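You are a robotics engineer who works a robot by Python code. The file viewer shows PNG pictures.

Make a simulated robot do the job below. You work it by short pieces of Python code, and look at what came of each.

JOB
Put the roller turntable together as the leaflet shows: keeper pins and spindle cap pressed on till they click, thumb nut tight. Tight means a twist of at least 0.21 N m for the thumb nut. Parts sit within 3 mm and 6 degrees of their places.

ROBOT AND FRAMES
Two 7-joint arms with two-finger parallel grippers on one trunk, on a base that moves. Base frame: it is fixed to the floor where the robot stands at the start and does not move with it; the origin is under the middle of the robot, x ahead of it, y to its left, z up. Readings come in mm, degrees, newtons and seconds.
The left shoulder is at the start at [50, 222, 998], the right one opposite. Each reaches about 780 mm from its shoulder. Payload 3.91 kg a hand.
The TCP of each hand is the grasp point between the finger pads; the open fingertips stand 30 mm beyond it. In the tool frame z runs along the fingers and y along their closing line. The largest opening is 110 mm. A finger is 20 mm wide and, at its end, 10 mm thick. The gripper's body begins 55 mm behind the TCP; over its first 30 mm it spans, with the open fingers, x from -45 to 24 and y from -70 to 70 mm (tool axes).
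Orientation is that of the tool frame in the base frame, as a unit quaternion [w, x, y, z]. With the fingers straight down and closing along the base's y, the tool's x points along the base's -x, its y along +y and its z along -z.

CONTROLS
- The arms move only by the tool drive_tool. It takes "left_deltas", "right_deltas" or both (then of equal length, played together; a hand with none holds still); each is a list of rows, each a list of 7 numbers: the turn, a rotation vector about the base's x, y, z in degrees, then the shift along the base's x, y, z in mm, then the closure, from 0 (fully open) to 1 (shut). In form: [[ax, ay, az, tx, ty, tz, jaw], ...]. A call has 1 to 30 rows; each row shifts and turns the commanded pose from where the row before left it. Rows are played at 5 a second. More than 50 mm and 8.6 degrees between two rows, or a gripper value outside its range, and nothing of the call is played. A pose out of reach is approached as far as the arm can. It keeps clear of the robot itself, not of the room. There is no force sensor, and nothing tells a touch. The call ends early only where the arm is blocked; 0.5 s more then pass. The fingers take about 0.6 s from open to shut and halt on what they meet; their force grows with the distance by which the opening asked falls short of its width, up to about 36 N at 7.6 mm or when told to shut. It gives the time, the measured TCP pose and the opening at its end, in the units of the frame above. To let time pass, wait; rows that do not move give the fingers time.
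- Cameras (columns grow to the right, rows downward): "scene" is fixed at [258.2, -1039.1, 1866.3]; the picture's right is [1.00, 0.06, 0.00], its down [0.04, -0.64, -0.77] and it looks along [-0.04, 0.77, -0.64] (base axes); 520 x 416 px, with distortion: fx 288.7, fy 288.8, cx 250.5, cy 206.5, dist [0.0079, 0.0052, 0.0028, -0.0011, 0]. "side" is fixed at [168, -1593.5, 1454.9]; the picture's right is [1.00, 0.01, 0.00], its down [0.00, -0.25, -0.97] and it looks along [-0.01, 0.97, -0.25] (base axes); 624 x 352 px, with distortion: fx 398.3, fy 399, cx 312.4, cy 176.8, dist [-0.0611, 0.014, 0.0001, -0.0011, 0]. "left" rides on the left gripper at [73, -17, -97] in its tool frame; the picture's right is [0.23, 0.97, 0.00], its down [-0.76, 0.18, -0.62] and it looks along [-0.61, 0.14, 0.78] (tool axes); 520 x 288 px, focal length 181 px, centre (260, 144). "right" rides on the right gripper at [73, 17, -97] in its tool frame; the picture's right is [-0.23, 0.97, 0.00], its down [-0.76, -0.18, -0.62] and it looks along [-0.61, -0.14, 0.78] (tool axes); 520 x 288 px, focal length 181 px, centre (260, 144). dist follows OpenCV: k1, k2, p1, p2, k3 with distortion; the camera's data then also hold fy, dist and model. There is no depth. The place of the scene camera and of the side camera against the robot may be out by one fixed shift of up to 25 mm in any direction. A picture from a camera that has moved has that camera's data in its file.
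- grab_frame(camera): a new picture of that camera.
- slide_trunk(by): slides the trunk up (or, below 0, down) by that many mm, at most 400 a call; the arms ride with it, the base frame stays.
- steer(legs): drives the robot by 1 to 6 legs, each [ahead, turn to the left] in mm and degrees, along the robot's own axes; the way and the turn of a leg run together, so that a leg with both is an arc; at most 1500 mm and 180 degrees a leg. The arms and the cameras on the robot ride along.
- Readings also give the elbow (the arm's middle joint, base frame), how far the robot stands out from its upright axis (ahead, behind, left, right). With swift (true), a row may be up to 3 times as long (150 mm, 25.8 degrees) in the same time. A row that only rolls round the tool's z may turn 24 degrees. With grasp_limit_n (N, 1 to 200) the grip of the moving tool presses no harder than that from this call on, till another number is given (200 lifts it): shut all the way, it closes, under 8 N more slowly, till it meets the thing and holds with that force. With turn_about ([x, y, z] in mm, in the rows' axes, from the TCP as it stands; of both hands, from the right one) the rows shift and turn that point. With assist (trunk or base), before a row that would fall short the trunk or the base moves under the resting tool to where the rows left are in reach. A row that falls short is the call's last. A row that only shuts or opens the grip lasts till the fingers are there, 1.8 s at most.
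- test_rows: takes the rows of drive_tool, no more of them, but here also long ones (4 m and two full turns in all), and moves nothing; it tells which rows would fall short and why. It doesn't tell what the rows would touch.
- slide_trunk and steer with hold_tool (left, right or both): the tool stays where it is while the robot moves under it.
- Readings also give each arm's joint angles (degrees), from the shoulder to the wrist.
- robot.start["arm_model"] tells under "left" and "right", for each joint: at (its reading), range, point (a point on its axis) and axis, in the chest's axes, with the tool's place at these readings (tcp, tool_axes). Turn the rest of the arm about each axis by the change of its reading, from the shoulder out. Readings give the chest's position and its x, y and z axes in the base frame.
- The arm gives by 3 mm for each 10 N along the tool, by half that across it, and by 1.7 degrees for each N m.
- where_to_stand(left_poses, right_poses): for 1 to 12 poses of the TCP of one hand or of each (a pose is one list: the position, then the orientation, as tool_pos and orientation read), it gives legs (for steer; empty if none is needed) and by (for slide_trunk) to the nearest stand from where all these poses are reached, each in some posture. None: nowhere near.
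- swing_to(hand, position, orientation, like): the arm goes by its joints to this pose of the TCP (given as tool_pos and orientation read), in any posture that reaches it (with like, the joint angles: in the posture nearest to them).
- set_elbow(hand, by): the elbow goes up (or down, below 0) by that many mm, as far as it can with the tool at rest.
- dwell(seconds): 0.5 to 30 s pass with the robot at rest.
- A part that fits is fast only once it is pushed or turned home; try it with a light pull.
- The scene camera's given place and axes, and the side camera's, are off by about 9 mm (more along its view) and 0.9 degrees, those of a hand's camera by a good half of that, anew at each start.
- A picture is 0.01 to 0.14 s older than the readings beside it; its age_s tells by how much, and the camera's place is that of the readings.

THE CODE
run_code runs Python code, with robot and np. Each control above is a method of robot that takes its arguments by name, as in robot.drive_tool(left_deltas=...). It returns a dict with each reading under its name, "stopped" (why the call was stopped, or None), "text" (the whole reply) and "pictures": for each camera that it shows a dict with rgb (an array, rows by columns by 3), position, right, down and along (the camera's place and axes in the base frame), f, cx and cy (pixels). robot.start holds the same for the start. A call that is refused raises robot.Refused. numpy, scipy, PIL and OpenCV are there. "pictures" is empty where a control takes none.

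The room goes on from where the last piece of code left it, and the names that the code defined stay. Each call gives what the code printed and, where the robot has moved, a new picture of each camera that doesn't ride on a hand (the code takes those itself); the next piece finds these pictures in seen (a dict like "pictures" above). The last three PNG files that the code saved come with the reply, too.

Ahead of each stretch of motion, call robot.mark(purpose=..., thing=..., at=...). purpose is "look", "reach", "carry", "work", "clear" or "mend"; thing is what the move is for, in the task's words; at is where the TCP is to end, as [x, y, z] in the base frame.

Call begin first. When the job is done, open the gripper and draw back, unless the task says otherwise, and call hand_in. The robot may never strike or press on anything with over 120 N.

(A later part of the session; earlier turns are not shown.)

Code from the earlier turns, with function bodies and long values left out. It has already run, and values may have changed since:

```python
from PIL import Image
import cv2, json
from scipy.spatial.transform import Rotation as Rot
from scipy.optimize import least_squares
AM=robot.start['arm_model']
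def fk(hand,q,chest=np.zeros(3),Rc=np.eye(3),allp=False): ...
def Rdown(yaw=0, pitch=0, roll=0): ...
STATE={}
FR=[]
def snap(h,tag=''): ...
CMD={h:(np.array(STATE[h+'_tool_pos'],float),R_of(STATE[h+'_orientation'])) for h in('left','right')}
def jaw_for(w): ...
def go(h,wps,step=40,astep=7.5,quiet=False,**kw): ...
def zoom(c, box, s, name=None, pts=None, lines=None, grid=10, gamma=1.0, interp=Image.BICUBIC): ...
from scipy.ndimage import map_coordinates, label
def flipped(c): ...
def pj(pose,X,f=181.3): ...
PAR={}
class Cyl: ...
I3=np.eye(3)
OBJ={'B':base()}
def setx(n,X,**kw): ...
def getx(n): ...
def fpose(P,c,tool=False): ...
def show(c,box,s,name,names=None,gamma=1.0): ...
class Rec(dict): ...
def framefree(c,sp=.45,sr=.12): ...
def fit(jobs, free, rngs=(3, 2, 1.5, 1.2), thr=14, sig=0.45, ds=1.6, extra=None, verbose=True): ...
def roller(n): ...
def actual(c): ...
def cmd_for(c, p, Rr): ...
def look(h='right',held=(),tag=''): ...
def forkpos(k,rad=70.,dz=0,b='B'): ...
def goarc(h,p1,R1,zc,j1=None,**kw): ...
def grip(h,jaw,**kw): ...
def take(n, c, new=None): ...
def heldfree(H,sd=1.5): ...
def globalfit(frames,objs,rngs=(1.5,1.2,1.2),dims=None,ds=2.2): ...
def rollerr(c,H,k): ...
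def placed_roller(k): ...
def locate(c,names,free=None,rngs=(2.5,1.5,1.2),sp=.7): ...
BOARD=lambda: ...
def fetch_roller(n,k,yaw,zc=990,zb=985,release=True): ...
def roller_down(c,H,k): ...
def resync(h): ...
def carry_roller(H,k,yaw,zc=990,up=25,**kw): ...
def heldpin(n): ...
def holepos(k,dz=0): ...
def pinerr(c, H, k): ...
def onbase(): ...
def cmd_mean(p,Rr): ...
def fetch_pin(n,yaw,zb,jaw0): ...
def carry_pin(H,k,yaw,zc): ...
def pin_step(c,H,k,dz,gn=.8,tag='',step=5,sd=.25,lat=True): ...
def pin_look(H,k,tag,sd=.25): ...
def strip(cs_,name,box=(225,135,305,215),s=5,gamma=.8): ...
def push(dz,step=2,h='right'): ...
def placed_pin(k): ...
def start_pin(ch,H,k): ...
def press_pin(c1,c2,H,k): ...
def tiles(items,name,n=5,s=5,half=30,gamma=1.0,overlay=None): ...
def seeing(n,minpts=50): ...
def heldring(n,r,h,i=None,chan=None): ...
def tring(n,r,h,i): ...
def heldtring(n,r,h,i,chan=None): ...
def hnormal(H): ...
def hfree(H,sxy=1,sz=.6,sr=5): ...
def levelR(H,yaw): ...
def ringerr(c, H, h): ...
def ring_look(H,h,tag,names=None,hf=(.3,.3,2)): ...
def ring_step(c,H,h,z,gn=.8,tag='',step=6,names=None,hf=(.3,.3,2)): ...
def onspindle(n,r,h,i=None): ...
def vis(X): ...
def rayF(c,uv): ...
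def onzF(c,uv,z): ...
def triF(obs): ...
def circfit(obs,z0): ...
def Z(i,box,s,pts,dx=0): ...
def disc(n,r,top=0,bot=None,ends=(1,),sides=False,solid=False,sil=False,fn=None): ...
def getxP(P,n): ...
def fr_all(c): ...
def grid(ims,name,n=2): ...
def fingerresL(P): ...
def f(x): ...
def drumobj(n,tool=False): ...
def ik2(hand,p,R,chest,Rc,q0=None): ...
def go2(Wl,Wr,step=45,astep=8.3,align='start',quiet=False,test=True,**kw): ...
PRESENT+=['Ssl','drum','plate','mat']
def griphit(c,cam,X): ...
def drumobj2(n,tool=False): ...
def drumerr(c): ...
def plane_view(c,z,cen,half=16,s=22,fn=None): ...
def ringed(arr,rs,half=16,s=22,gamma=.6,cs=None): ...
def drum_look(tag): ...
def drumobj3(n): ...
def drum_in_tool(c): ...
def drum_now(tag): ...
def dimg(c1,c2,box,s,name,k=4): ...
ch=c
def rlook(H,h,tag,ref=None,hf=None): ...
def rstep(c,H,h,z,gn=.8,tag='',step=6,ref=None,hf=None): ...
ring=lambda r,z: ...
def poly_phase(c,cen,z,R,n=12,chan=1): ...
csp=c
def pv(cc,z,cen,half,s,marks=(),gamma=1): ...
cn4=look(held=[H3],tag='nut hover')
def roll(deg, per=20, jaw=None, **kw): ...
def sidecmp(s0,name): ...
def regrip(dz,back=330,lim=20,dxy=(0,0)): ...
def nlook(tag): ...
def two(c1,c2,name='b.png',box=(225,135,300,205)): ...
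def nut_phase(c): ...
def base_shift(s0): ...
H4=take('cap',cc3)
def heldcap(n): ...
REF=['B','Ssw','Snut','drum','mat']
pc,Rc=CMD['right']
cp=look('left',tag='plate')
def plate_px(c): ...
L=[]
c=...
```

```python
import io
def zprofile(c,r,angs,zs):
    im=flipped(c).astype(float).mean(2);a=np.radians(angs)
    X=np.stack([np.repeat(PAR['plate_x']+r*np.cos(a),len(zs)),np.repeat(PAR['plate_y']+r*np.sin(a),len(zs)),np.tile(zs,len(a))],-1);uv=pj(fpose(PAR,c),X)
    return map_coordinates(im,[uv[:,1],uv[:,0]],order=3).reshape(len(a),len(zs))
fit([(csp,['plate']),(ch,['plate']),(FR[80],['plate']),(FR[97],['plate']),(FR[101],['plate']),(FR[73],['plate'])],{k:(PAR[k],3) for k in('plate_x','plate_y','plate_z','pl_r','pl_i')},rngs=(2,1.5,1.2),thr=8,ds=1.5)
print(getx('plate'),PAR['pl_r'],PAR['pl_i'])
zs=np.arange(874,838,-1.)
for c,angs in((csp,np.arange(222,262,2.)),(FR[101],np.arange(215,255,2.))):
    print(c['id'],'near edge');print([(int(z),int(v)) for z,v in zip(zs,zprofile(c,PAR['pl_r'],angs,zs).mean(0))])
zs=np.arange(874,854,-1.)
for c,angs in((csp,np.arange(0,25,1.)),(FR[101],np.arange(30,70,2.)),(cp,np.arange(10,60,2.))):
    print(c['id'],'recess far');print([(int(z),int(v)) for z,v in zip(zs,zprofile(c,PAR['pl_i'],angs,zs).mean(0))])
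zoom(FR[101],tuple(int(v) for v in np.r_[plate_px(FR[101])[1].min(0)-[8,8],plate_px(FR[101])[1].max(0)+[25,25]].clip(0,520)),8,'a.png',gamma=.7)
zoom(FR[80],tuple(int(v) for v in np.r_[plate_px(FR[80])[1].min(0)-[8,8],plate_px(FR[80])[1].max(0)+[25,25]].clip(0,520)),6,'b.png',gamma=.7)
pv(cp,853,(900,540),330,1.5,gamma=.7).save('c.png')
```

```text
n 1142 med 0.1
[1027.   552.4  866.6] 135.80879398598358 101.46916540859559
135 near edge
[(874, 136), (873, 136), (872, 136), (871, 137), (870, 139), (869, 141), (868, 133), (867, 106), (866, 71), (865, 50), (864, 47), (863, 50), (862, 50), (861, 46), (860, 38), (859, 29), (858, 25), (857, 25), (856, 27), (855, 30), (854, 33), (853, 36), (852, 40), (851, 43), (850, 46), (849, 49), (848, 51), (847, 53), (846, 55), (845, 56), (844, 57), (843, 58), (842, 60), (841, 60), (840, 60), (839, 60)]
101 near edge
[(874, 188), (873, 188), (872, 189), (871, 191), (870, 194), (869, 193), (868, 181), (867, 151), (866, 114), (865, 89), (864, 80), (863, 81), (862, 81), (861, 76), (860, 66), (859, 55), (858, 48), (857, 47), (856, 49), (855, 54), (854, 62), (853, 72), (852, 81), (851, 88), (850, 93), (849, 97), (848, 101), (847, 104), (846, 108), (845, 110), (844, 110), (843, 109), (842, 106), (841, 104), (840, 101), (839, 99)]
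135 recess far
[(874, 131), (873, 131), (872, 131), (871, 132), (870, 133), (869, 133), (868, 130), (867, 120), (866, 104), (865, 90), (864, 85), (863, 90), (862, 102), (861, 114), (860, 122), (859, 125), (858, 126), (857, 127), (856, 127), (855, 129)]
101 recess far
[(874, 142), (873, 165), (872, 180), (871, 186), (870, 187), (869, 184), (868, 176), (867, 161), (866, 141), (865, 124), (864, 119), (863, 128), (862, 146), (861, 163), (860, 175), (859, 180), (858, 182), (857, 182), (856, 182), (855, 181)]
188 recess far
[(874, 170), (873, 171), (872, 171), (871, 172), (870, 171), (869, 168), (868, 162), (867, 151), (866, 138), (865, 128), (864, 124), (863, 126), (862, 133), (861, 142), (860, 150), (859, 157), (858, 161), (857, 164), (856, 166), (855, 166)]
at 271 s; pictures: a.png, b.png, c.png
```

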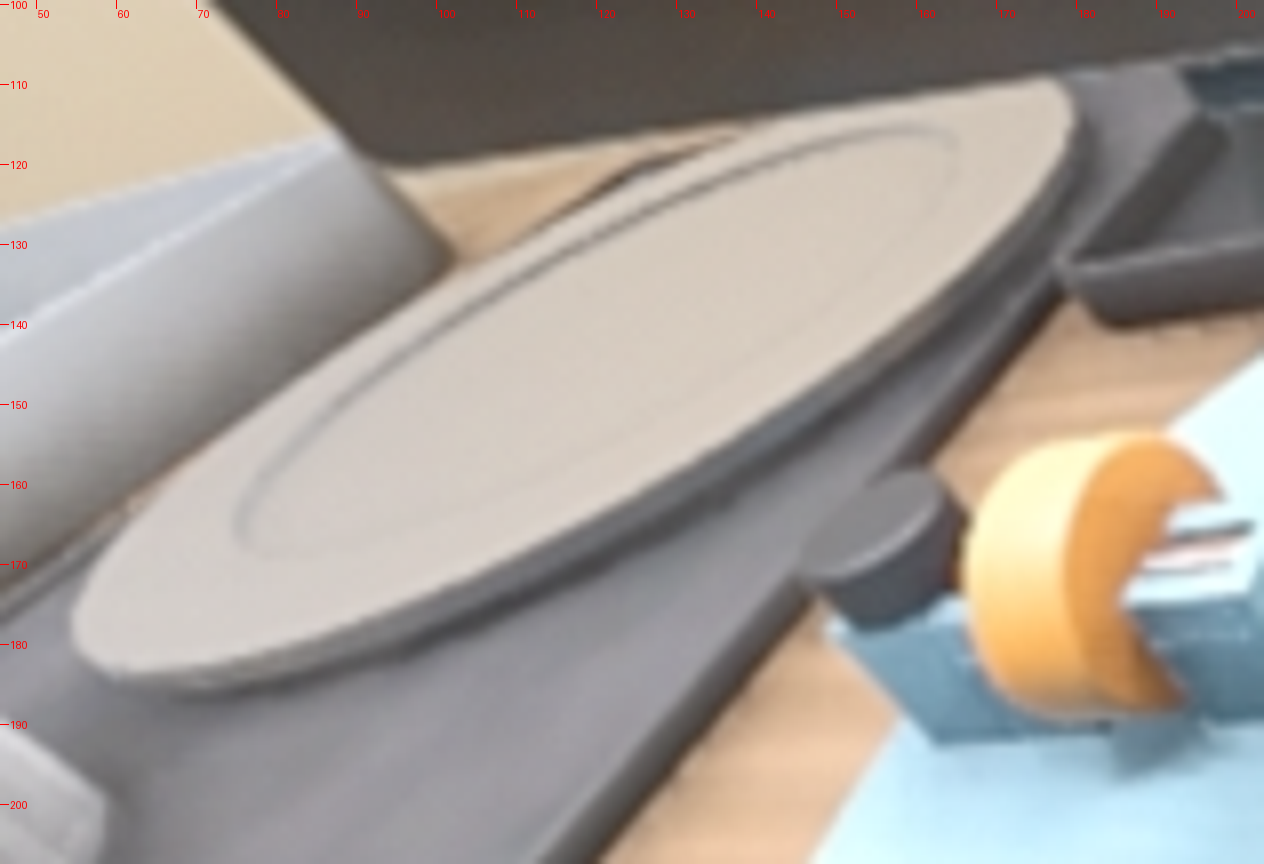

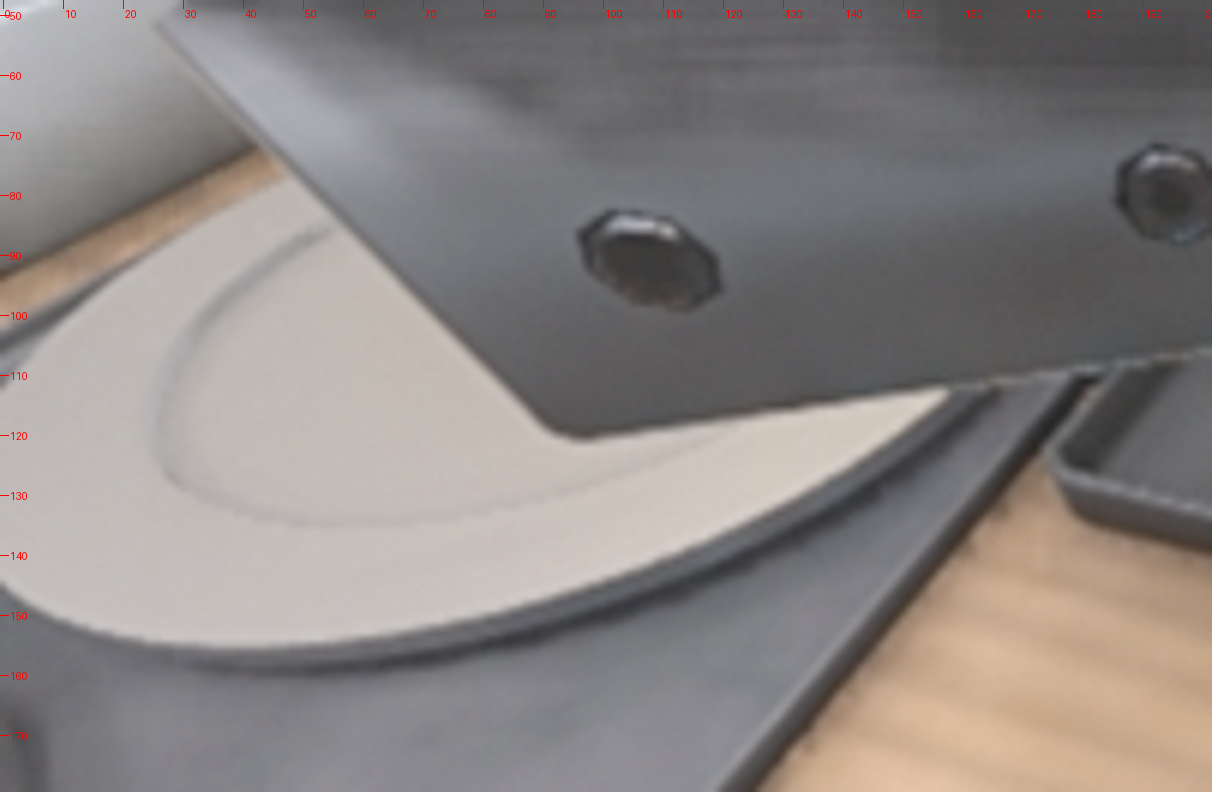

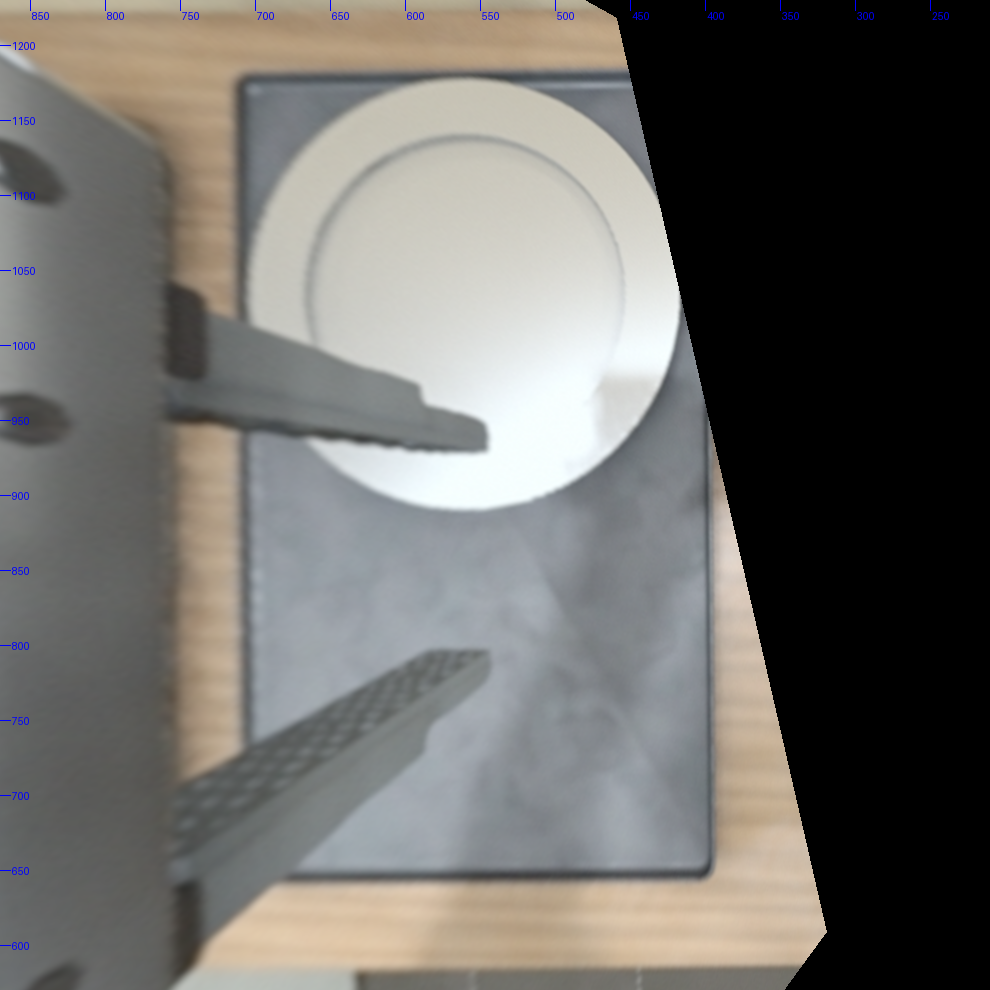

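```python
print({k:v for k,v in STATE.items() if 'out' in k or 'chest' in k or 'trunk' in k or 'elbow' in k})
def test_pose(h,p,Rr):
    p0,R0=CMD[h];rv=np.degrees((Rr*R0.inv()).as_rotvec())
    rows=[[0,0,0,0,0,60,.5],[*map(float,rv),*map(float,np.r_[(np.array(p)-p0)[:2],0]),.5],[0,0,0,0,0,float(p[2]-p0[2]-60),.5]]
    return robot.test_rows(**{h+'_deltas':rows})['text']
for cen in((790,530),(780,512),(765,510),(755,505)):
    u=np.array([np.cos(np.radians(66)),np.sin(np.radians(66))]);p=np.r_[np.array(cen)-118.6*u,893]
    print(cen,p,test_pose('right',p,Rdown(-24))[:330])
tl=[pv(cc,z,(760,400),60,5.5,gamma=.7) for cc,z in((cp,853),(csp,853))]
im=Image.new('RGB',(1320,660));[im.paste(t,(660*i,0)) for i,t in enumerate(tl)];im.save('a.png')
tl=[pv(cc,z,(665,415),40,8,gamma=.7) for cc,z in((cp,853),(cn4,853))]
im=Image.new('RGB',(1280,640));[im.paste(t,(640*i,0)) for i,t in enumerate(tl)];im.save('b.png')
```

```text
{'left_elbow': [604.7, 555.2, 1252.4], 'right_elbow': [786.3, -108.4, 1240.6], 'trunk travel left (down, up)': [-441.0, 42.0], 'stands out': [580.0, 293.0, 495.0, 317.0], 'chest position': [409.1, 96.7, 1196.5], 'chest axes': [[0.9895, 0.1444, -0.0003], [-0.1444, 0.9895, 0.0], [0.0003, 0.0001, 1.0]], "right joints allow a turn about the tool's z of": [270.0, -100.0], "left joints allow a turn about the tool's z of": [100.0, -250.0]}
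(790, 530) [741.8 421.7 893. ] right hand would fall short: row 2, 3 (row 2: joint 2 at its end (1 is at the shoulder); short by 84.0 mm and 0.0 degrees; no clear posture reaches the last pose from here; it does with the tool turned by [27.0, -12.0, 0.0] degrees about the base axes; with assist the robot looks for a place from which the rows are in reach)
(780, 512) [731.8 403.7 893. ] right hand would fall short: row 2, 3 (row 2: joint 2 at its end (1 is at the shoulder); short by 65.0 mm and 0.0 degrees; no clear posture reaches the last pose from here; it does with the tool turned by [28.0, 11.0, 0.0] degrees about the base axes; with assist the robot looks for a place from which the rows are in reach)
(765, 510) [716.8 401.7 893. ] right hand would fall short: row 2, 3 (row 2: joint 2 at its end (1 is at the shoulder); short by 63.0 mm and 0.0 degrees; no clear posture reaches the last pose from here; it does with the tool turned by [28.0, 11.0, 0.0] degrees about the base axes; with assist the robot looks for a place from which the rows are in reach)
(755, 505) [706.8 396.7 893. ] right hand would fall short: row 2, 3 (row 2: joint 2 at its end (1 is at the shoulder); short by 59.0 mm and 0.0 degrees; no clear posture reaches the last pose from here; it does with the tool turned by [28.0, 11.0, 0.0] degrees about the base axes; with assist the robot looks for a place from which the rows are in reach)
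at 271 s; pictures: scene, side, a.png, b.png
```

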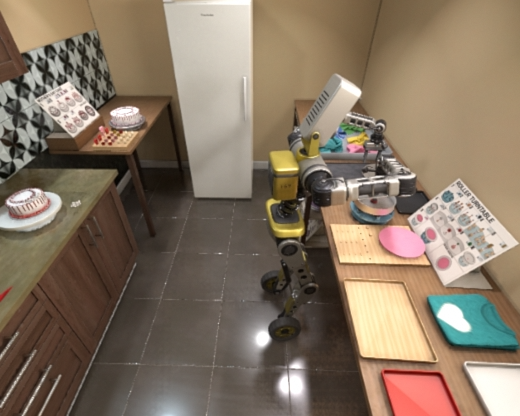

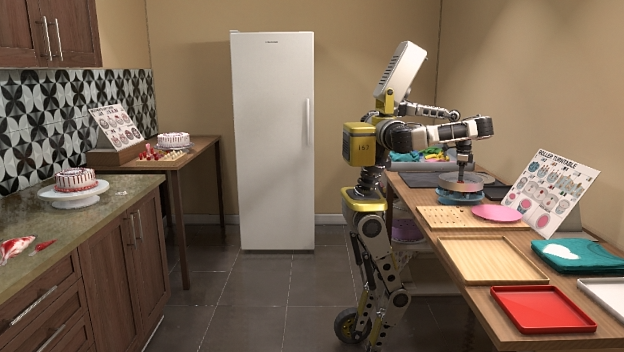

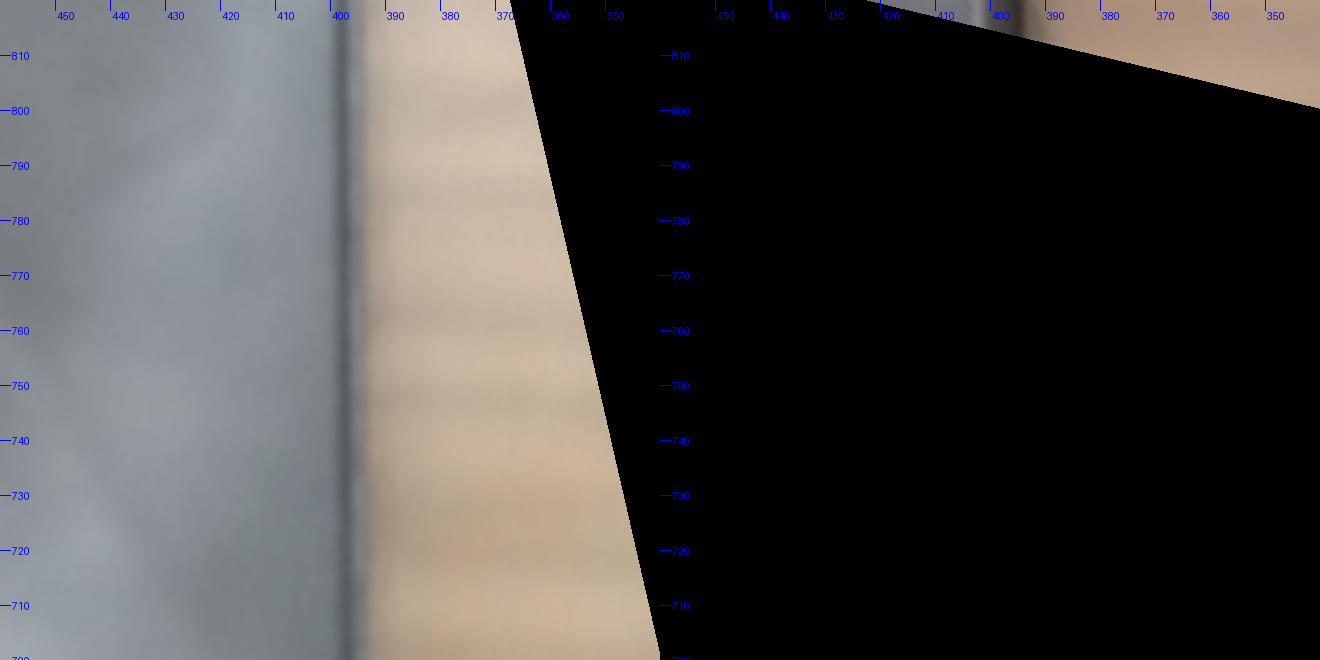

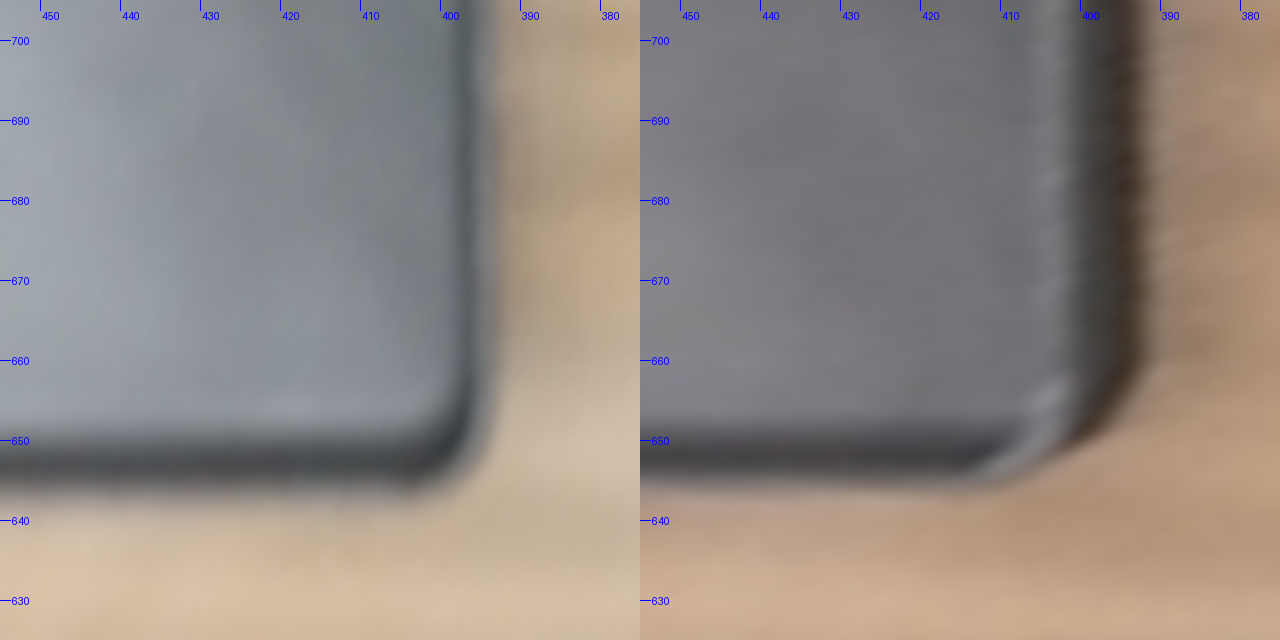

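```python
print({k:v for k,v in robot.start.items() if 'out' in k or 'chest' in k or 'base' in k or 'trunk' in k});print([k for k in STATE])
s1=snap('side');s2=snap('scene')
zoom(s1,(310,150,470,352),5,'a.png',grid=10,gamma=.7)
zoom(s2,(245,170,365,350),5.5,'b.png',grid=10,gamma=.7)
zoom(FR[169],(0,0,520,288),2.6,'c.png',grid=50,gamma=.7)
```

```text
{'trunk travel left (down, up)': [-240.0, 242.0], 'stands out': [359.0, 293.0, 402.0, 415.0], 'chest position': [0.1, -0.4, 998.0], 'chest axes': [[1.0, 0.0, 0.0], [0.0, 1.0, 0.0], [0.0, 0.0, 1.0]]}
['stopped', 'time', 'left_tool_pos', 'left_orientation', 'left_grip_width', 'left_joint angles', 'left_elbow', 'right_tool_pos', 'right_orientation', 'right_grip_width', 'right_joint angles', 'right_elbow', 'trunk travel left (down, up)', 'robot x, y, heading', 'stands out', 'chest position', 'chest axes', 'arm_model', "right joints allow a turn about the tool's z of", "left joints allow a turn about the tool's z of"]
at 271 s; pictures: a.png, b.png, c.png
```

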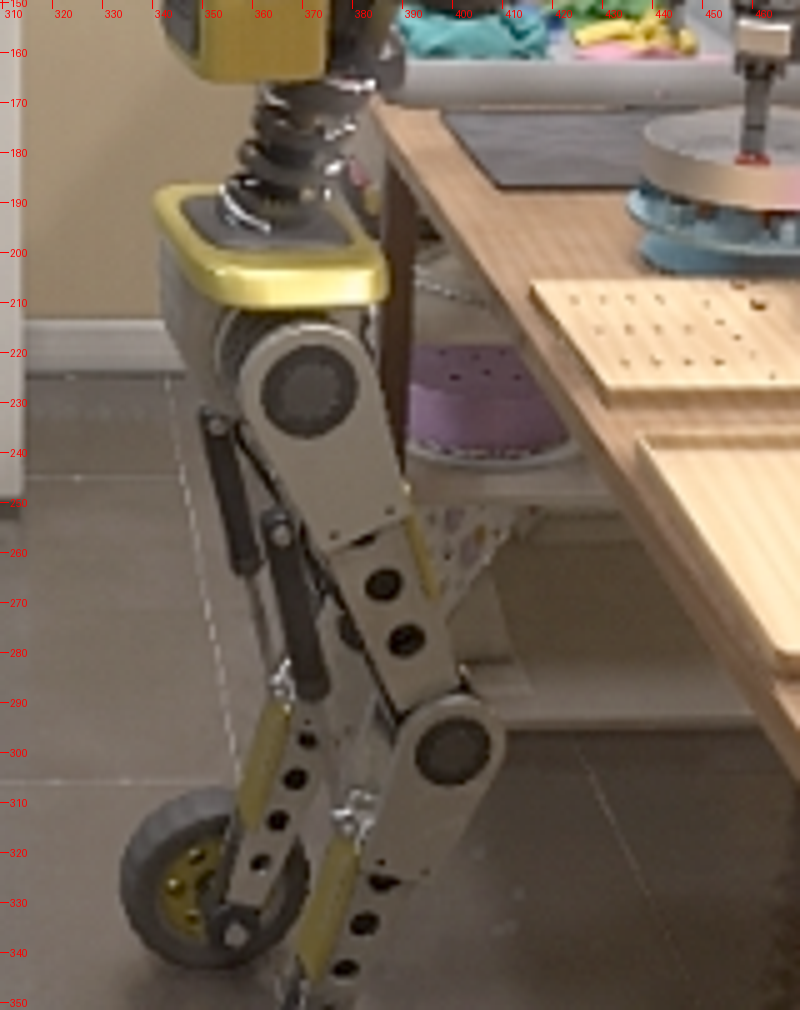

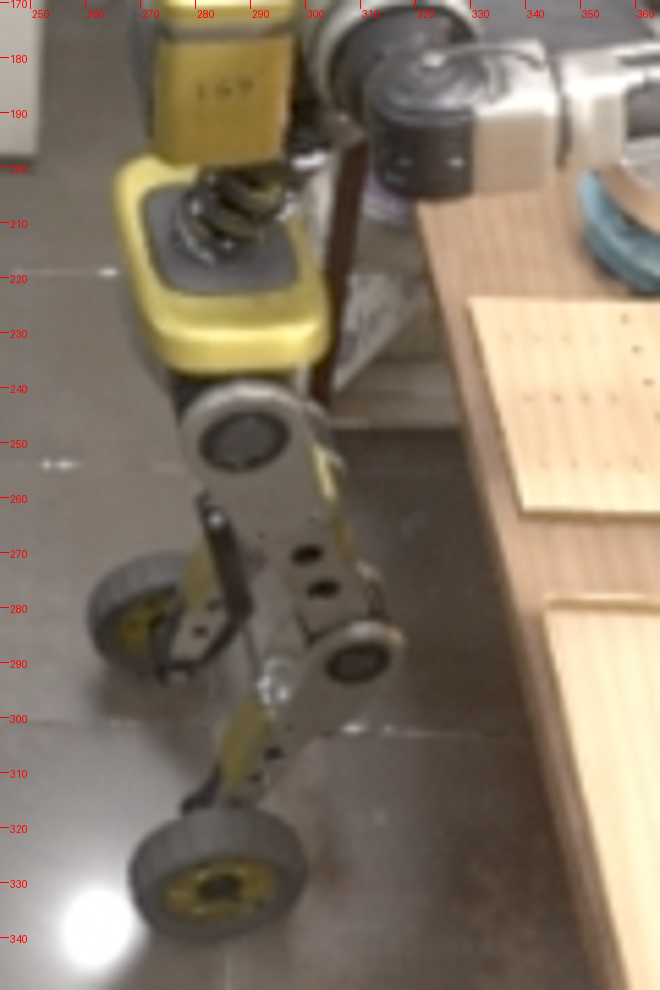

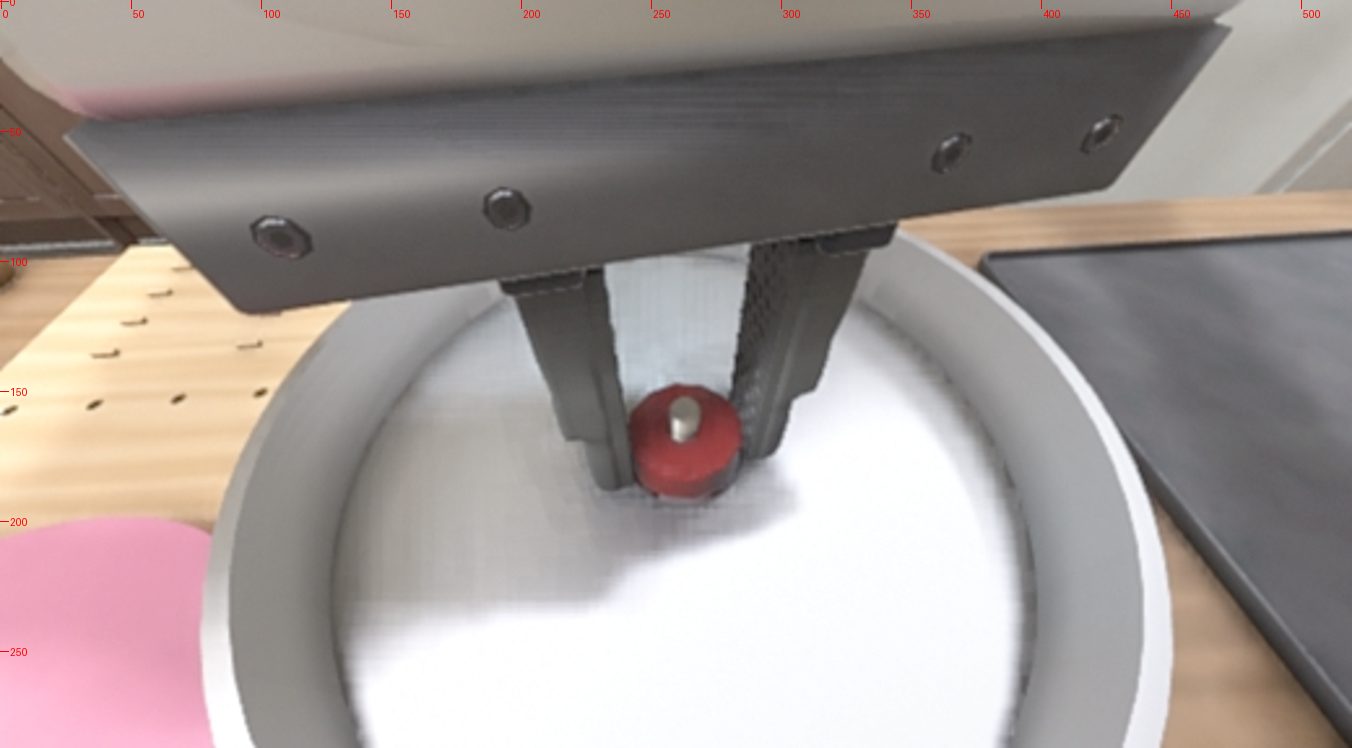

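```python
def rayfix(s,uv):
    K=np.array([[s['f'],0,s['cx']],[0,s['fy'],s['cy']],[0,0,1.]]);q=cv2.undistortPoints(np.array([[uv]],float),K,np.array(s['dist'],float))[0,0]
    d=q[0]*np.array(s['right'])+q[1]*np.array(s['down'])+np.array(s['along']);return np.array(s['position'],float),d/np.linalg.norm(d)
def trifix(a,b):
    A=0;B_=0
    for o,d in(rayfix(s1,a),rayfix(s2,b)): M=np.eye(3)-np.outer(d,d);A=A+M;B_=B_+M@o
    return np.linalg.solve(A,B_)
x0,y0,h0=STATE['robot x, y, heading'];Rr0=Rot.from_euler('z',h0,degrees=True)
for n,a,b in(('board corner',(429.5,227),(339,262)),('hip',(371,227),(289,249.5)),('knee',(400,299.5),(309,289.5)),('knee front',(410.5,298),(317.5,286)),('pelvis FR',(387,205),(304,229)),('pelvis BR',(352,206),(273.5,231)),('thigh',(391,251),(302,266)),('left wheel',(352,326),(273,282))):
    X=trifix(a,b);print(n,X,Rr0.inv().apply(X-[x0,y0,0]))
print(STATE['robot x, y, heading'],BOARD() if False else '')
```

```text
board corner [ 586.6 -235.4  908.3] [ 123.2 -354.4  908.3]
hip [ 384.6 -146.   872.6] [ -63.8 -236.8  872.6]
knee [ 521.9 -121.9  537.6] [  75.6 -232.7  537.6]
knee front [574.2 -87.  522.9] [ 132.4 -205.7  522.9]
pelvis FR [452.9 -78.4 939.9] [  13.6 -179.8  939.9]
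pelvis BR [ 311.5 -103.6  944.2] [-129.9 -184.2  944.2]
thigh [ 458.6 -162.5  779. ] [   7.1 -263.8  779. ]
left wheel [349.5 138.5 224.8] [-57.4  49.8 224.8]
[413.5, 97.5, 8.3] 
at 271 s; pictures: none, as the robot has not moved
```

```python
def ikm(hand,p,R,stand,q0=None,mg=(6,6,6,26,6,6,8)):
    x,y,hd,zc=stand;Rc=Rot.from_euler('z',hd,degrees=True).as_matrix();chest=np.array([x,y,zc])+Rc@[-4.4,0,0]
    m=AM[hand];lo,hi=np.array(m['range']).T;lo=lo+np.array(mg);hi=hi-np.array([6,6,6,6,6,6,8])
    if q0 is None: q0=np.array(STATE[hand+'_joint angles'],float)
    def f(q):
        T,Rt=fk(hand,q,chest,Rc);return np.r_[T-p,200*(Rot.from_matrix(Rt)*R.inv()).as_rotvec(),0.3*((q-(lo+hi)/2)/((hi-lo)/2))**5]
    s=least_squares(f,np.clip(q0,lo+1,hi-1),bounds=(lo,hi),max_nfev=60)
    return s.x,np.linalg.norm(s.fun[:6])
U=lambda a:np.array([np.cos(np.radians(a)),np.sin(np.radians(a)),0])
import time;t0=time.time()
def plate_ok(stand,cen,z,axs):
    best=None
    for a in axs:
        c3=np.r_[cen,z]
        qr,er=ikm('right',c3-118.6*U(a),Rdown(a-90),stand);ql,el=ikm('left',c3+118.6*U(a),Rdown(a-90),stand)
        sc=max(er,el)
        if best is None or sc<best[0]-.05: best=(round(sc,1),a,round(er,1),round(el,1),qr.round().tolist(),ql.round().tolist())
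    return best
for st in((413,97,28,1140),(413,97,34,1140),(430,150,20,1140),(440,170,12,1140),(440,200,12,1140),(460,200,8,1140),(460,240,5,1140)):
    print(st,plate_ok(st,(795,545),893,(65,80,95,110)))
print(time.time()-t0)
```

```text
(413, 97, 28, 1140) (np.float64(14.6), 110, np.float64(8.6), np.float64(14.6), [83.0, -17.0, -90.0, 33.0, -95.0, 84.0, -122.0], [87.0, 42.0, -97.0, 63.0, -90.0, 80.0, -164.0])
(413, 97, 34, 1140) (np.float64(23.5), 110, np.float64(0.0), np.float64(23.5), [86.0, -8.0, -95.0, 41.0, -89.0, 83.0, -117.0], [88.0, 32.0, -98.0, 58.0, -90.0, 79.0, -164.0])
(430, 150, 20, 1140) (np.float64(1.2), 110, np.float64(1.2), np.float64(0.0), [82.0, -17.0, -90.0, 44.0, -97.0, 86.0, -119.0], [91.0, 59.0, -102.0, 85.0, -89.0, 79.0, -155.0])
(440, 170, 12, 1140) (np.float64(12.0), 95, np.float64(12.0), np.float64(4.4), [81.0, -17.0, -90.0, 60.0, -99.0, 86.0, -96.0], [93.0, 69.0, -104.0, 92.0, -90.0, 78.0, -164.0])
(440, 200, 12, 1140) (np.float64(0.0), 95, np.float64(0.0), np.float64(0.0), [85.0, -14.0, -95.0, 64.0, -93.0, 84.0, -94.0], [88.0, 69.0, -98.0, 96.0, -92.0, 80.0, -160.0])
(460, 200, 8, 1140) (np.float64(6.5), 95, np.float64(6.5), np.float64(0.0), [80.0, -17.0, -90.0, 66.0, -100.0, 88.0, -93.0], [84.0, 80.0, -94.0, 103.0, -93.0, 81.0, -159.0])
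(460, 240, 5, 1140) (np.float64(0.0), 95, np.float64(0.0), np.float64(0.0), [84.0, -14.0, -95.0, 73.0, -94.0, 85.0, -93.0], [79.0, 83.0, -89.0, 111.0, -95.0, 81.0, -151.0])
7.692378997802734
at 271 s; pictures: none, as the robot has not moved
```

```python
def plate_ok(stand,cen,z,axs,show_all=False):
    out=[]
    for a in axs:
        c3=np.r_[cen,z]
        qr,er=ikm('right',c3-118.6*U(a),Rdown(a-90),stand);ql,el=ikm('left',c3+118.6*U(a),Rdown(a+90),stand,q0=np.array([90,40,-100,60,-90,80,20.]))
        out.append((round(float(max(er,el)),1),a,round(float(er),1),round(float(el),1),qr.round().astype(int).tolist(),ql.round().astype(int).tolist()))
    return out if show_all else sorted(out)[0]
for st in((413,97,30,1140),(425,104,30,1140),(425,104,32,1140),(435,109,28,1140),(425,104,32,1197)):
    print(st)
    for o in plate_ok(st,(795,545),893,(90,100,110,120),True): print('   ',o)
    print('  place',plate_ok(st,(832.5,170.5),1002,(100,)),plate_ok(st,(832.5,170.5),1002,(110,)))
```

```text
(413, 97, 30, 1140)
    (0.0, 90, 0.0, 0.0, [85, -12, -95, 47, -91, 84, -91], [86, 22, -95, 29, -86, 83, -23])
    (0.0, 100, 0.0, 0.0, [85, -13, -94, 40, -91, 84, -106], [87, 30, -97, 43, -85, 82, -7])
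    (0.8, 110, 0.8, 0.0, [83, -17, -90, 30, -95, 85, -123], [87, 36, -98, 54, -86, 81, 8])
    (11.8, 120, 11.8, 0.0, [80, -17, -77, 28, -109, 87, -136], [88, 41, -98, 63, -87, 81, 22])
  place (0.0, 100, 0.0, 0.0, [113, 65, -106, 122, -79, 89, -105], [107, 5, -103, 80, -71, 82, 51]) (0.0, 110, 0.0, 0.0, [112, 63, -106, 117, -79, 89, -118], [107, 8, -101, 86, -73, 83, 66])
(425, 104, 30, 1140)
    (0.0, 90, 0.0, 0.0, [86, -10, -96, 53, -90, 83, -87], [87, 28, -97, 41, -85, 82, -17])
    (0.0, 100, 0.0, 0.0, [85, -11, -95, 48, -90, 84, -102], [87, 34, -98, 51, -86, 81, -3])
    (0.0, 110, 0.0, 0.0, [85, -13, -94, 39, -91, 84, -118], [88, 39, -98, 60, -87, 81, 11])
    (3.5, 120, 3.5, 0.0, [83, -17, -90, 28, -95, 85, -134], [88, 44, -98, 68, -88, 81, 24])
  place (0.0, 100, 0.0, 0.0, [114, 67, -106, 125, -79, 90, -103], [108, 6, -103, 84, -71, 82, 54]) (0.0, 110, 0.0, 0.0, [113, 65, -106, 120, -79, 90, -116], [108, 8, -102, 90, -71, 81, 68])
(425, 104, 32, 1140)
    (0.0, 90, 0.0, 0.0, [86, -7, -97, 57, -89, 83, -85], [86, 23, -96, 35, -86, 83, -20])
    (0.0, 100, 0.0, 0.0, [86, -7, -96, 52, -89, 83, -99], [87, 30, -98, 47, -86, 82, -5])
    (0.0, 110, 0.0, 0.0, [85, -9, -95, 44, -90, 84, -115], [88, 35, -98, 57, -86, 81, 9])
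    (0.0, 120, 0.0, 0.0, [84, -14, -93, 31, -91, 84, -133], [88, 40, -98, 65, -87, 81, 23])
  place (0.0, 100, 0.0, 0.0, [114, 70, -106, 127, -79, 91, -103], [108, 4, -102, 81, -71, 82, 53]) (0.0, 110, 0.0, 0.0, [113, 68, -106, 122, -80, 91, -116], [106, 6, -99, 88, -74, 84, 67])
(435, 109, 28, 1140)
    (0.0, 90, 0.0, 0.0, [85, -12, -95, 54, -91, 84, -86], [87, 36, -98, 52, -86, 81, -12])
    (0.0, 100, 0.0, 0.0, [85, -13, -95, 48, -91, 84, -101], [88, 41, -98, 60, -87, 81, 1])
    (0.0, 110, 0.0, 0.0, [84, -15, -94, 40, -92, 84, -117], [88, 46, -98, 68, -88, 81, 14])
    (5.7, 120, 5.7, 0.0, [83, -17, -90, 33, -95, 85, -132], [88, 50, -98, 75, -89, 81, 27])
  place (0.0, 100, 0.0, 0.0, [114, 65, -106, 126, -79, 89, -103], [105, 10, -99, 89, -75, 84, 59]) (0.0, 110, 0.0, 0.0, [113, 63, -106, 121, -79, 89, -116], [109, 11, -102, 95, -72, 81, 72])
(425, 104, 32, 1197)
    (0.7, 90, 0.0, 0.7, [78, -8, -95, 52, -97, 80, -87], [77, 19, -82, 28, -99, 80, -23])
    (0.0, 100, 0.0, 0.0, [78, -9, -94, 47, -97, 80, -102], [79, 27, -93, 41, -90, 78, -7])
    (0.0, 110, 0.0, 0.0, [78, -12, -93, 38, -97, 80, -118], [80, 33, -94, 52, -91, 77, 7])
    (3.8, 120, 3.8, 0.0, [76, -15, -85, 28, -105, 81, -134], [80, 38, -94, 61, -92, 77, 22])
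  place (0.0, 100, 0.0, 0.0, [99, 71, -101, 128, -89, 86, -102], [97, 4, -100, 82, -82, 82, 55]) (0.0, 110, 0.0, 0.0, [99, 69, -101, 123, -89, 86, -115], [99, 6, -101, 88, -81, 80, 69])
at 271 s; pictures: none, as the robot has not moved
```

```python
PAR['pl_h']=7.;PAR['pl_d']=4.
pc,Rc=CMD['right']
robot.mark(purpose='clear',thing='spindle cap',at=(pc+[0,0,32]).round(1).tolist())
go('right',[(pc+[0,0,-2.1],Rc,None),(None,None,jaw_for(28)),(None,None,None)],quiet=True)
PC=np.array([795,547.]);a0=np.degrees(np.arctan2(*(PC-getx('plate')[:2])[::-1]))%360;RG=(PAR['pl_r']+PAR['pl_i'])/2-.25
gl=np.r_[getx('plate')[:2],892.6]+RG*U(a0);print(a0,gl)
robot.mark(purpose='reach',thing='plate',at=gl.round(1).tolist())
pl_,Rl=CMD['left']
Wl=[(np.r_[gl[:2]-[4,14],975],Rdown(a0-90),jaw_for(52),45),(gl+[-1,0,40],Rdown(a0-90),jaw_for(48),40),(gl+[-1,0,13],Rdown(a0-90),None,14)]
Wr=[(pc+[0,0,12],Rc,jaw_for(36),15),(pc+[0,0,36],Rc,jaw_for(48),25)]
go2(Wl,Wr)
cR=look('right',tag='cap placed')
PAR['Scap_top']=962.9
OBJ['Scap']=[Cyl(lambda P:(np.array([P['B_x'],P['B_y'],P['Scap_top']]),I3,P['cap_r'],-P['cap_h'],0),sil=True)];PRESENT.append('Scap');cR['objs']=list(PRESENT)
SD=fit([(cR,['B','Ssw','Snut','Scap','drum','mat'])],{**framefree(cR,.8,.15),'Scap_top':(962.9,1.5),**hfree('drum',.5,.5,.3)},rngs=(2,1.5,1.2),thr=10,ds=1.0);print(PAR['Scap_top'],getx('drum'))
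show(cR,(225,150,300,230),9,'a.png',names=['Ssw','Snut','Scap'])
cl=look('left',tag='plate pre');clp=cl
fit([(cl,['plate'])],framefree(cl,1.5,.15),rngs=(3,2,1.5,1.2),thr=8,ds=1.0);print(actual(cl)[0]-gl,actual(cl)[0]-cl['cmd'][0])
show(cl,(0,0,520,288),2.8,'b.png',names=['plate'])
```

```text
181.3355281014297 [908.7 549.6 892.6]
t=273.1 left pos [908.  550.8 907.2] err [0.3 1.2 1.6] rot [-0.08, 0.08, -0.04] w=47.6 q=[  88.5   41.2 -112.5   53.   -76.3   70.8  -87.2]
t=273.1 right pos [ 831.3  170.6 1023.6] err [-0.2  1.1 -0.6] rot [0.24, 0.3, -0.04] w=47.7 q=[ 102.3   10.8 -102.8   89.2  -77.3   79.9  -73.7]
n 557 med 0.12
963.7151682708246 [833.1 169.9 968. ]
n 151 med 0.2
[-0.4  1.4 12.5] [ 0.6  1.4 -0.5]
at 273 s; pictures: scene, side, a.png, b.png
```

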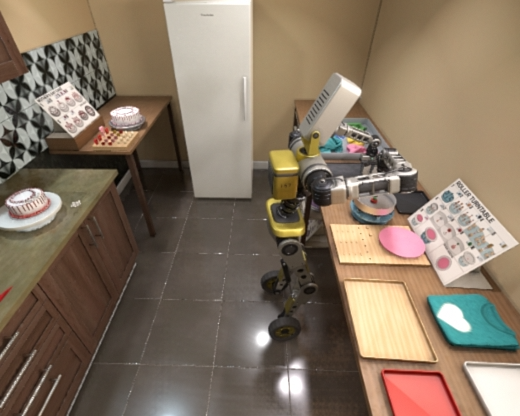

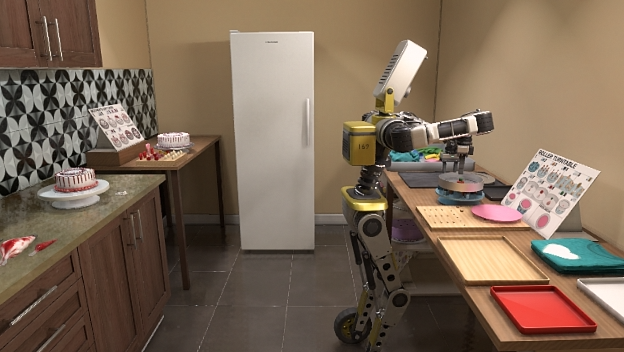

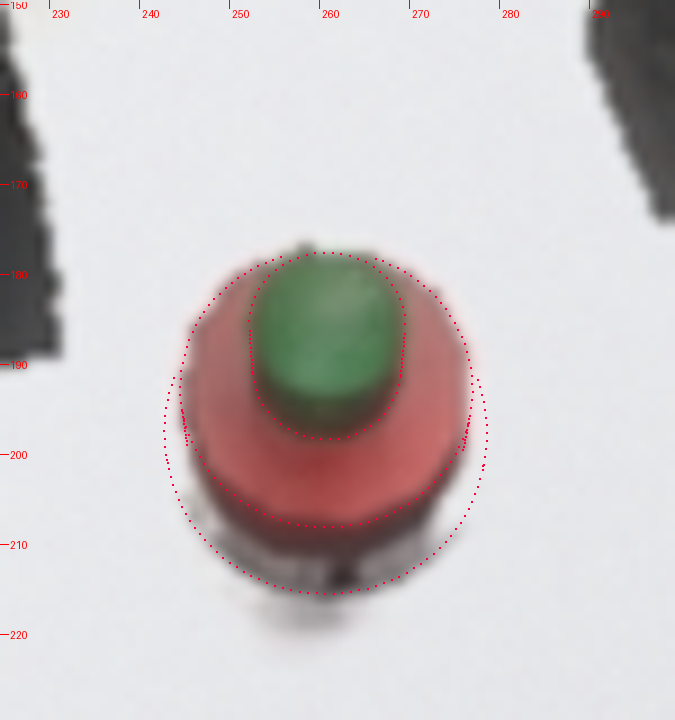

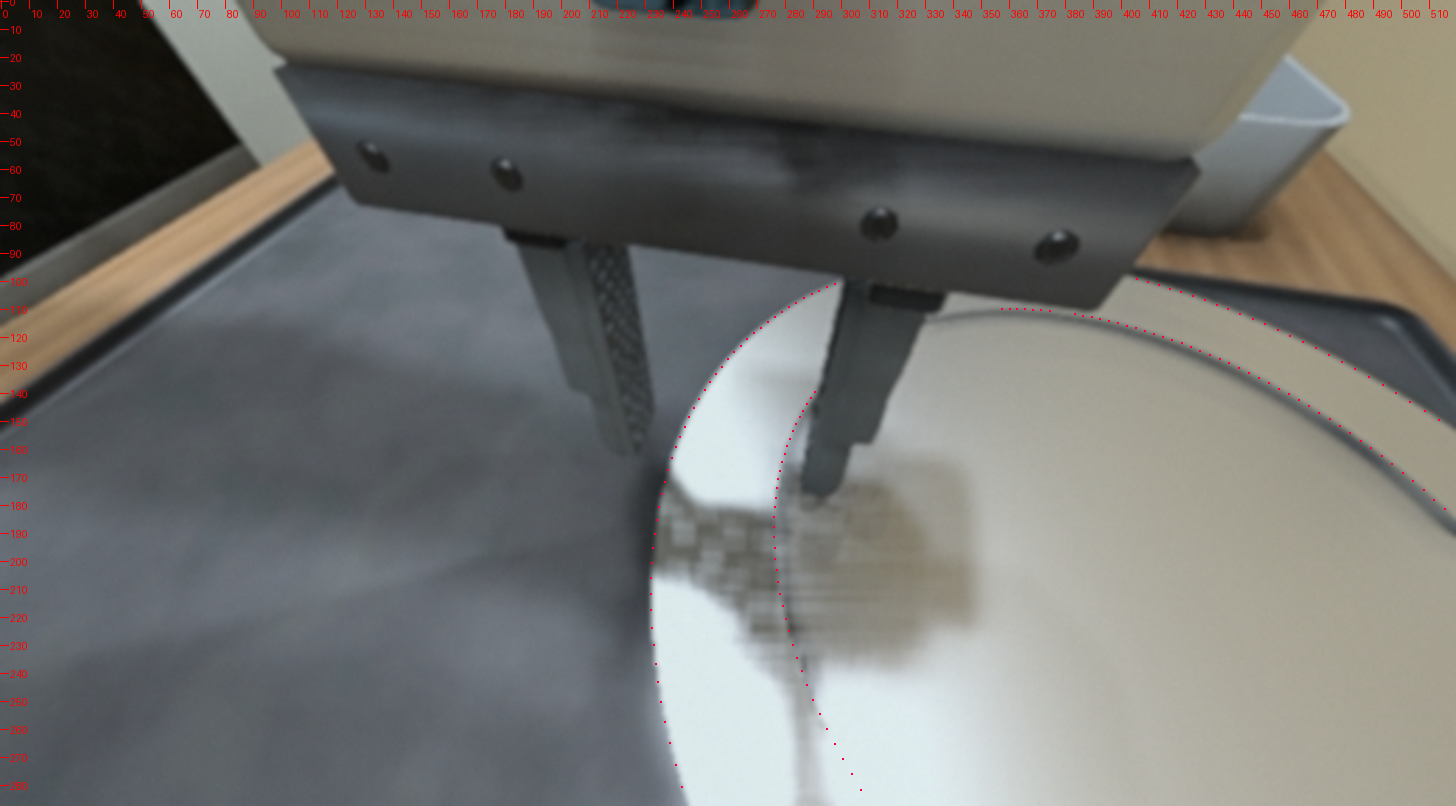

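```python
def pllook(h,tag,names=('plate',),free=None,sp=1.5):
    c=look(h,tag=tag);fit([(c,list(names))],{**framefree(c,sp,.15),**(free or {})},rngs=(3,2,1.5,1.2),thr=8,ds=1.0,verbose=False)
    pa,Ra=actual(c);print('  ',h,tag,'act',pa.round(2).tolist(),'act-cmd',(pa-c['cmd'][0]).round(2).tolist(),'read-cmd',(c['tp']-c['cmd'][0]).round(1).tolist(),'rot',np.degrees((Ra*c['cmd'][1].inv()).as_rotvec()).round(2).tolist(),'w',c['w']);return c
e=actual(clp)[0]-gl;pc,Rc=clp['cmd']
go('left',[(pc-e*[.8,.7,1]-[0,0,1.2],Rc,jaw_for(42),5)],quiet=True)
cl1=pllook('left','plate low')
grip('left',1.0,grasp_limit_n=200)
cl2=pllook('left','plate pinched')
a=show(cl1,(205,120,335,215),5.5,None,names=['plate']);b=show(cl2,(205,120,335,215),5.5,None,names=['plate']);im=Image.new('RGB',(a.width*2,a.height));im.paste(a,(0,0));im.paste(b,(a.width,0));im.save('a.png')
```

```text
left plate low act [908.88, 549.25, 893.68] act-cmd [0.92, 0.61, 1.79] read-cmd [0.5, -0.9, 2.6] rot [-0.01, -0.27, -0.1] w 42.3
t=275.0 left pos [908.9 547.6 894.7] err [ 0.9 -1.   2.8] rot err [0.0, -0.16, 0.12] w=33.9 q=[  87.    40.5 -112.3   52.1  -76.4   69.5  -87.3]
   left plate pinched act [909.5, 549.02, 893.87] act-cmd [1.54, 0.38, 1.98] read-cmd [0.9, -1.0, 2.8] rot [-0.11, -0.11, 0.09] w 33.9
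at 275 s; pictures: scene, side, a.png
```

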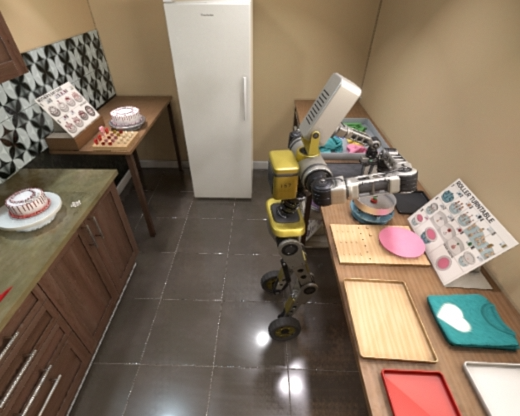

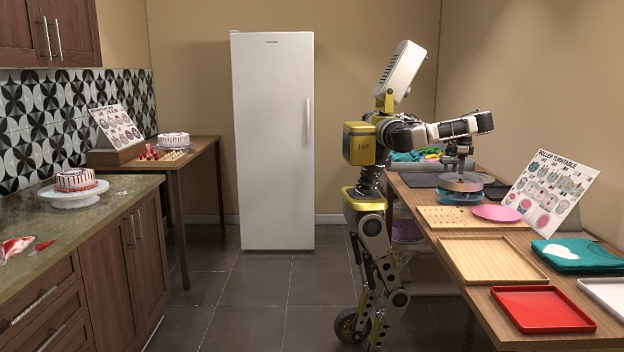

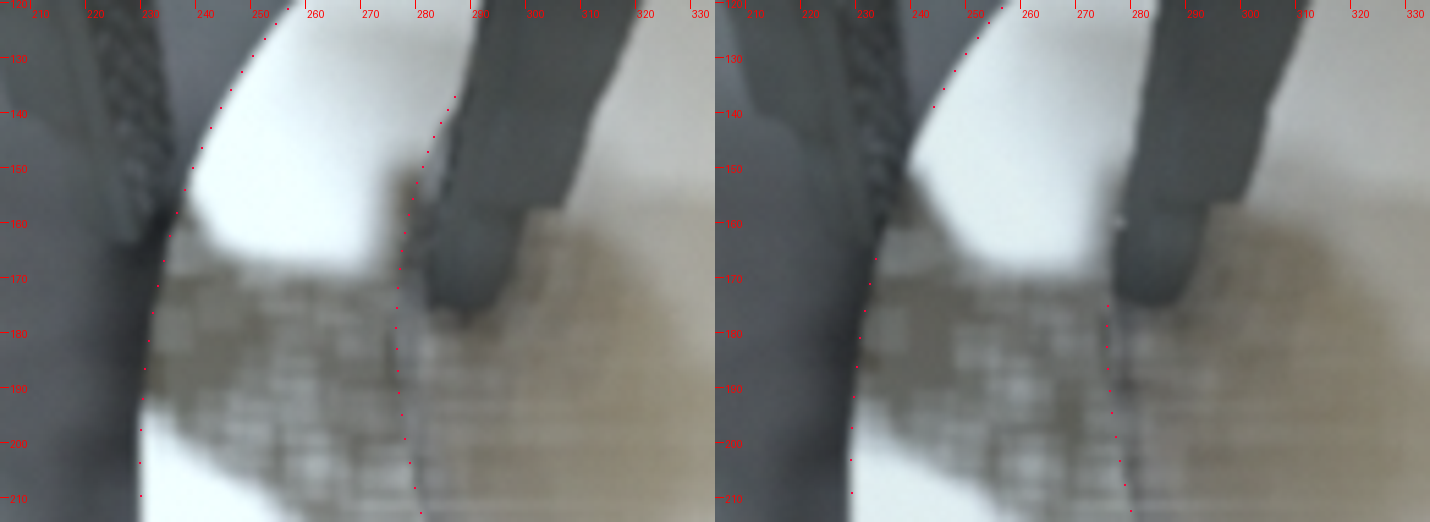

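```python
pc,Rc=CMD['left'];D=np.r_[PC-getx('plate')[:2],0];P0=getx('plate').copy()
robot.mark(purpose='carry',thing='plate',at=(gl+D).round(1).tolist())
u=D/np.linalg.norm(D);pstart=pc+[0,0,3.0]
go('left',[(pstart,Rc),(pstart+u*6,Rc),(pstart+u*18,Rc),(pstart+u*52,Rc,None,18),(pstart+u*60,Rc)])
setx('plate',P0+u*60)
cl3=look('left',tag='plate slid 60')
fit([(cl3,['plate'])],{'plate_x':(PAR['plate_x'],2),'plate_y':(PAR['plate_y'],2),'plate_z':(PAR['plate_z'],2)},rngs=(4,3,2,1.5,1.2),thr=8,ds=1.0);print(getx('plate')-P0-u*60)
show(cl3,(0,0,520,288),2.6,'a.png',names=['plate'])
im=Image.new('RGB',(1400,700));im.paste(pv(cl2,856,(850,640),250,1.4,gamma=.7),(0,0));im.paste(pv(cl3,856,(850,640),250,1.4,gamma=.7),(700,0));im.save('b.png')
```

```text
t=276.6 left pos [849.6 547.3 895.6] err [1.6 0.1 0.7] rot err [0.08, -0.08, 0.12] w=33.9 q=[  91.    53.7 -114.8   74.6  -82.8   66.9  -77.7]
n 102 med 0.2
[-0.3 -1.   1.7]
at 277 s; pictures: scene, side, a.png, b.png
```

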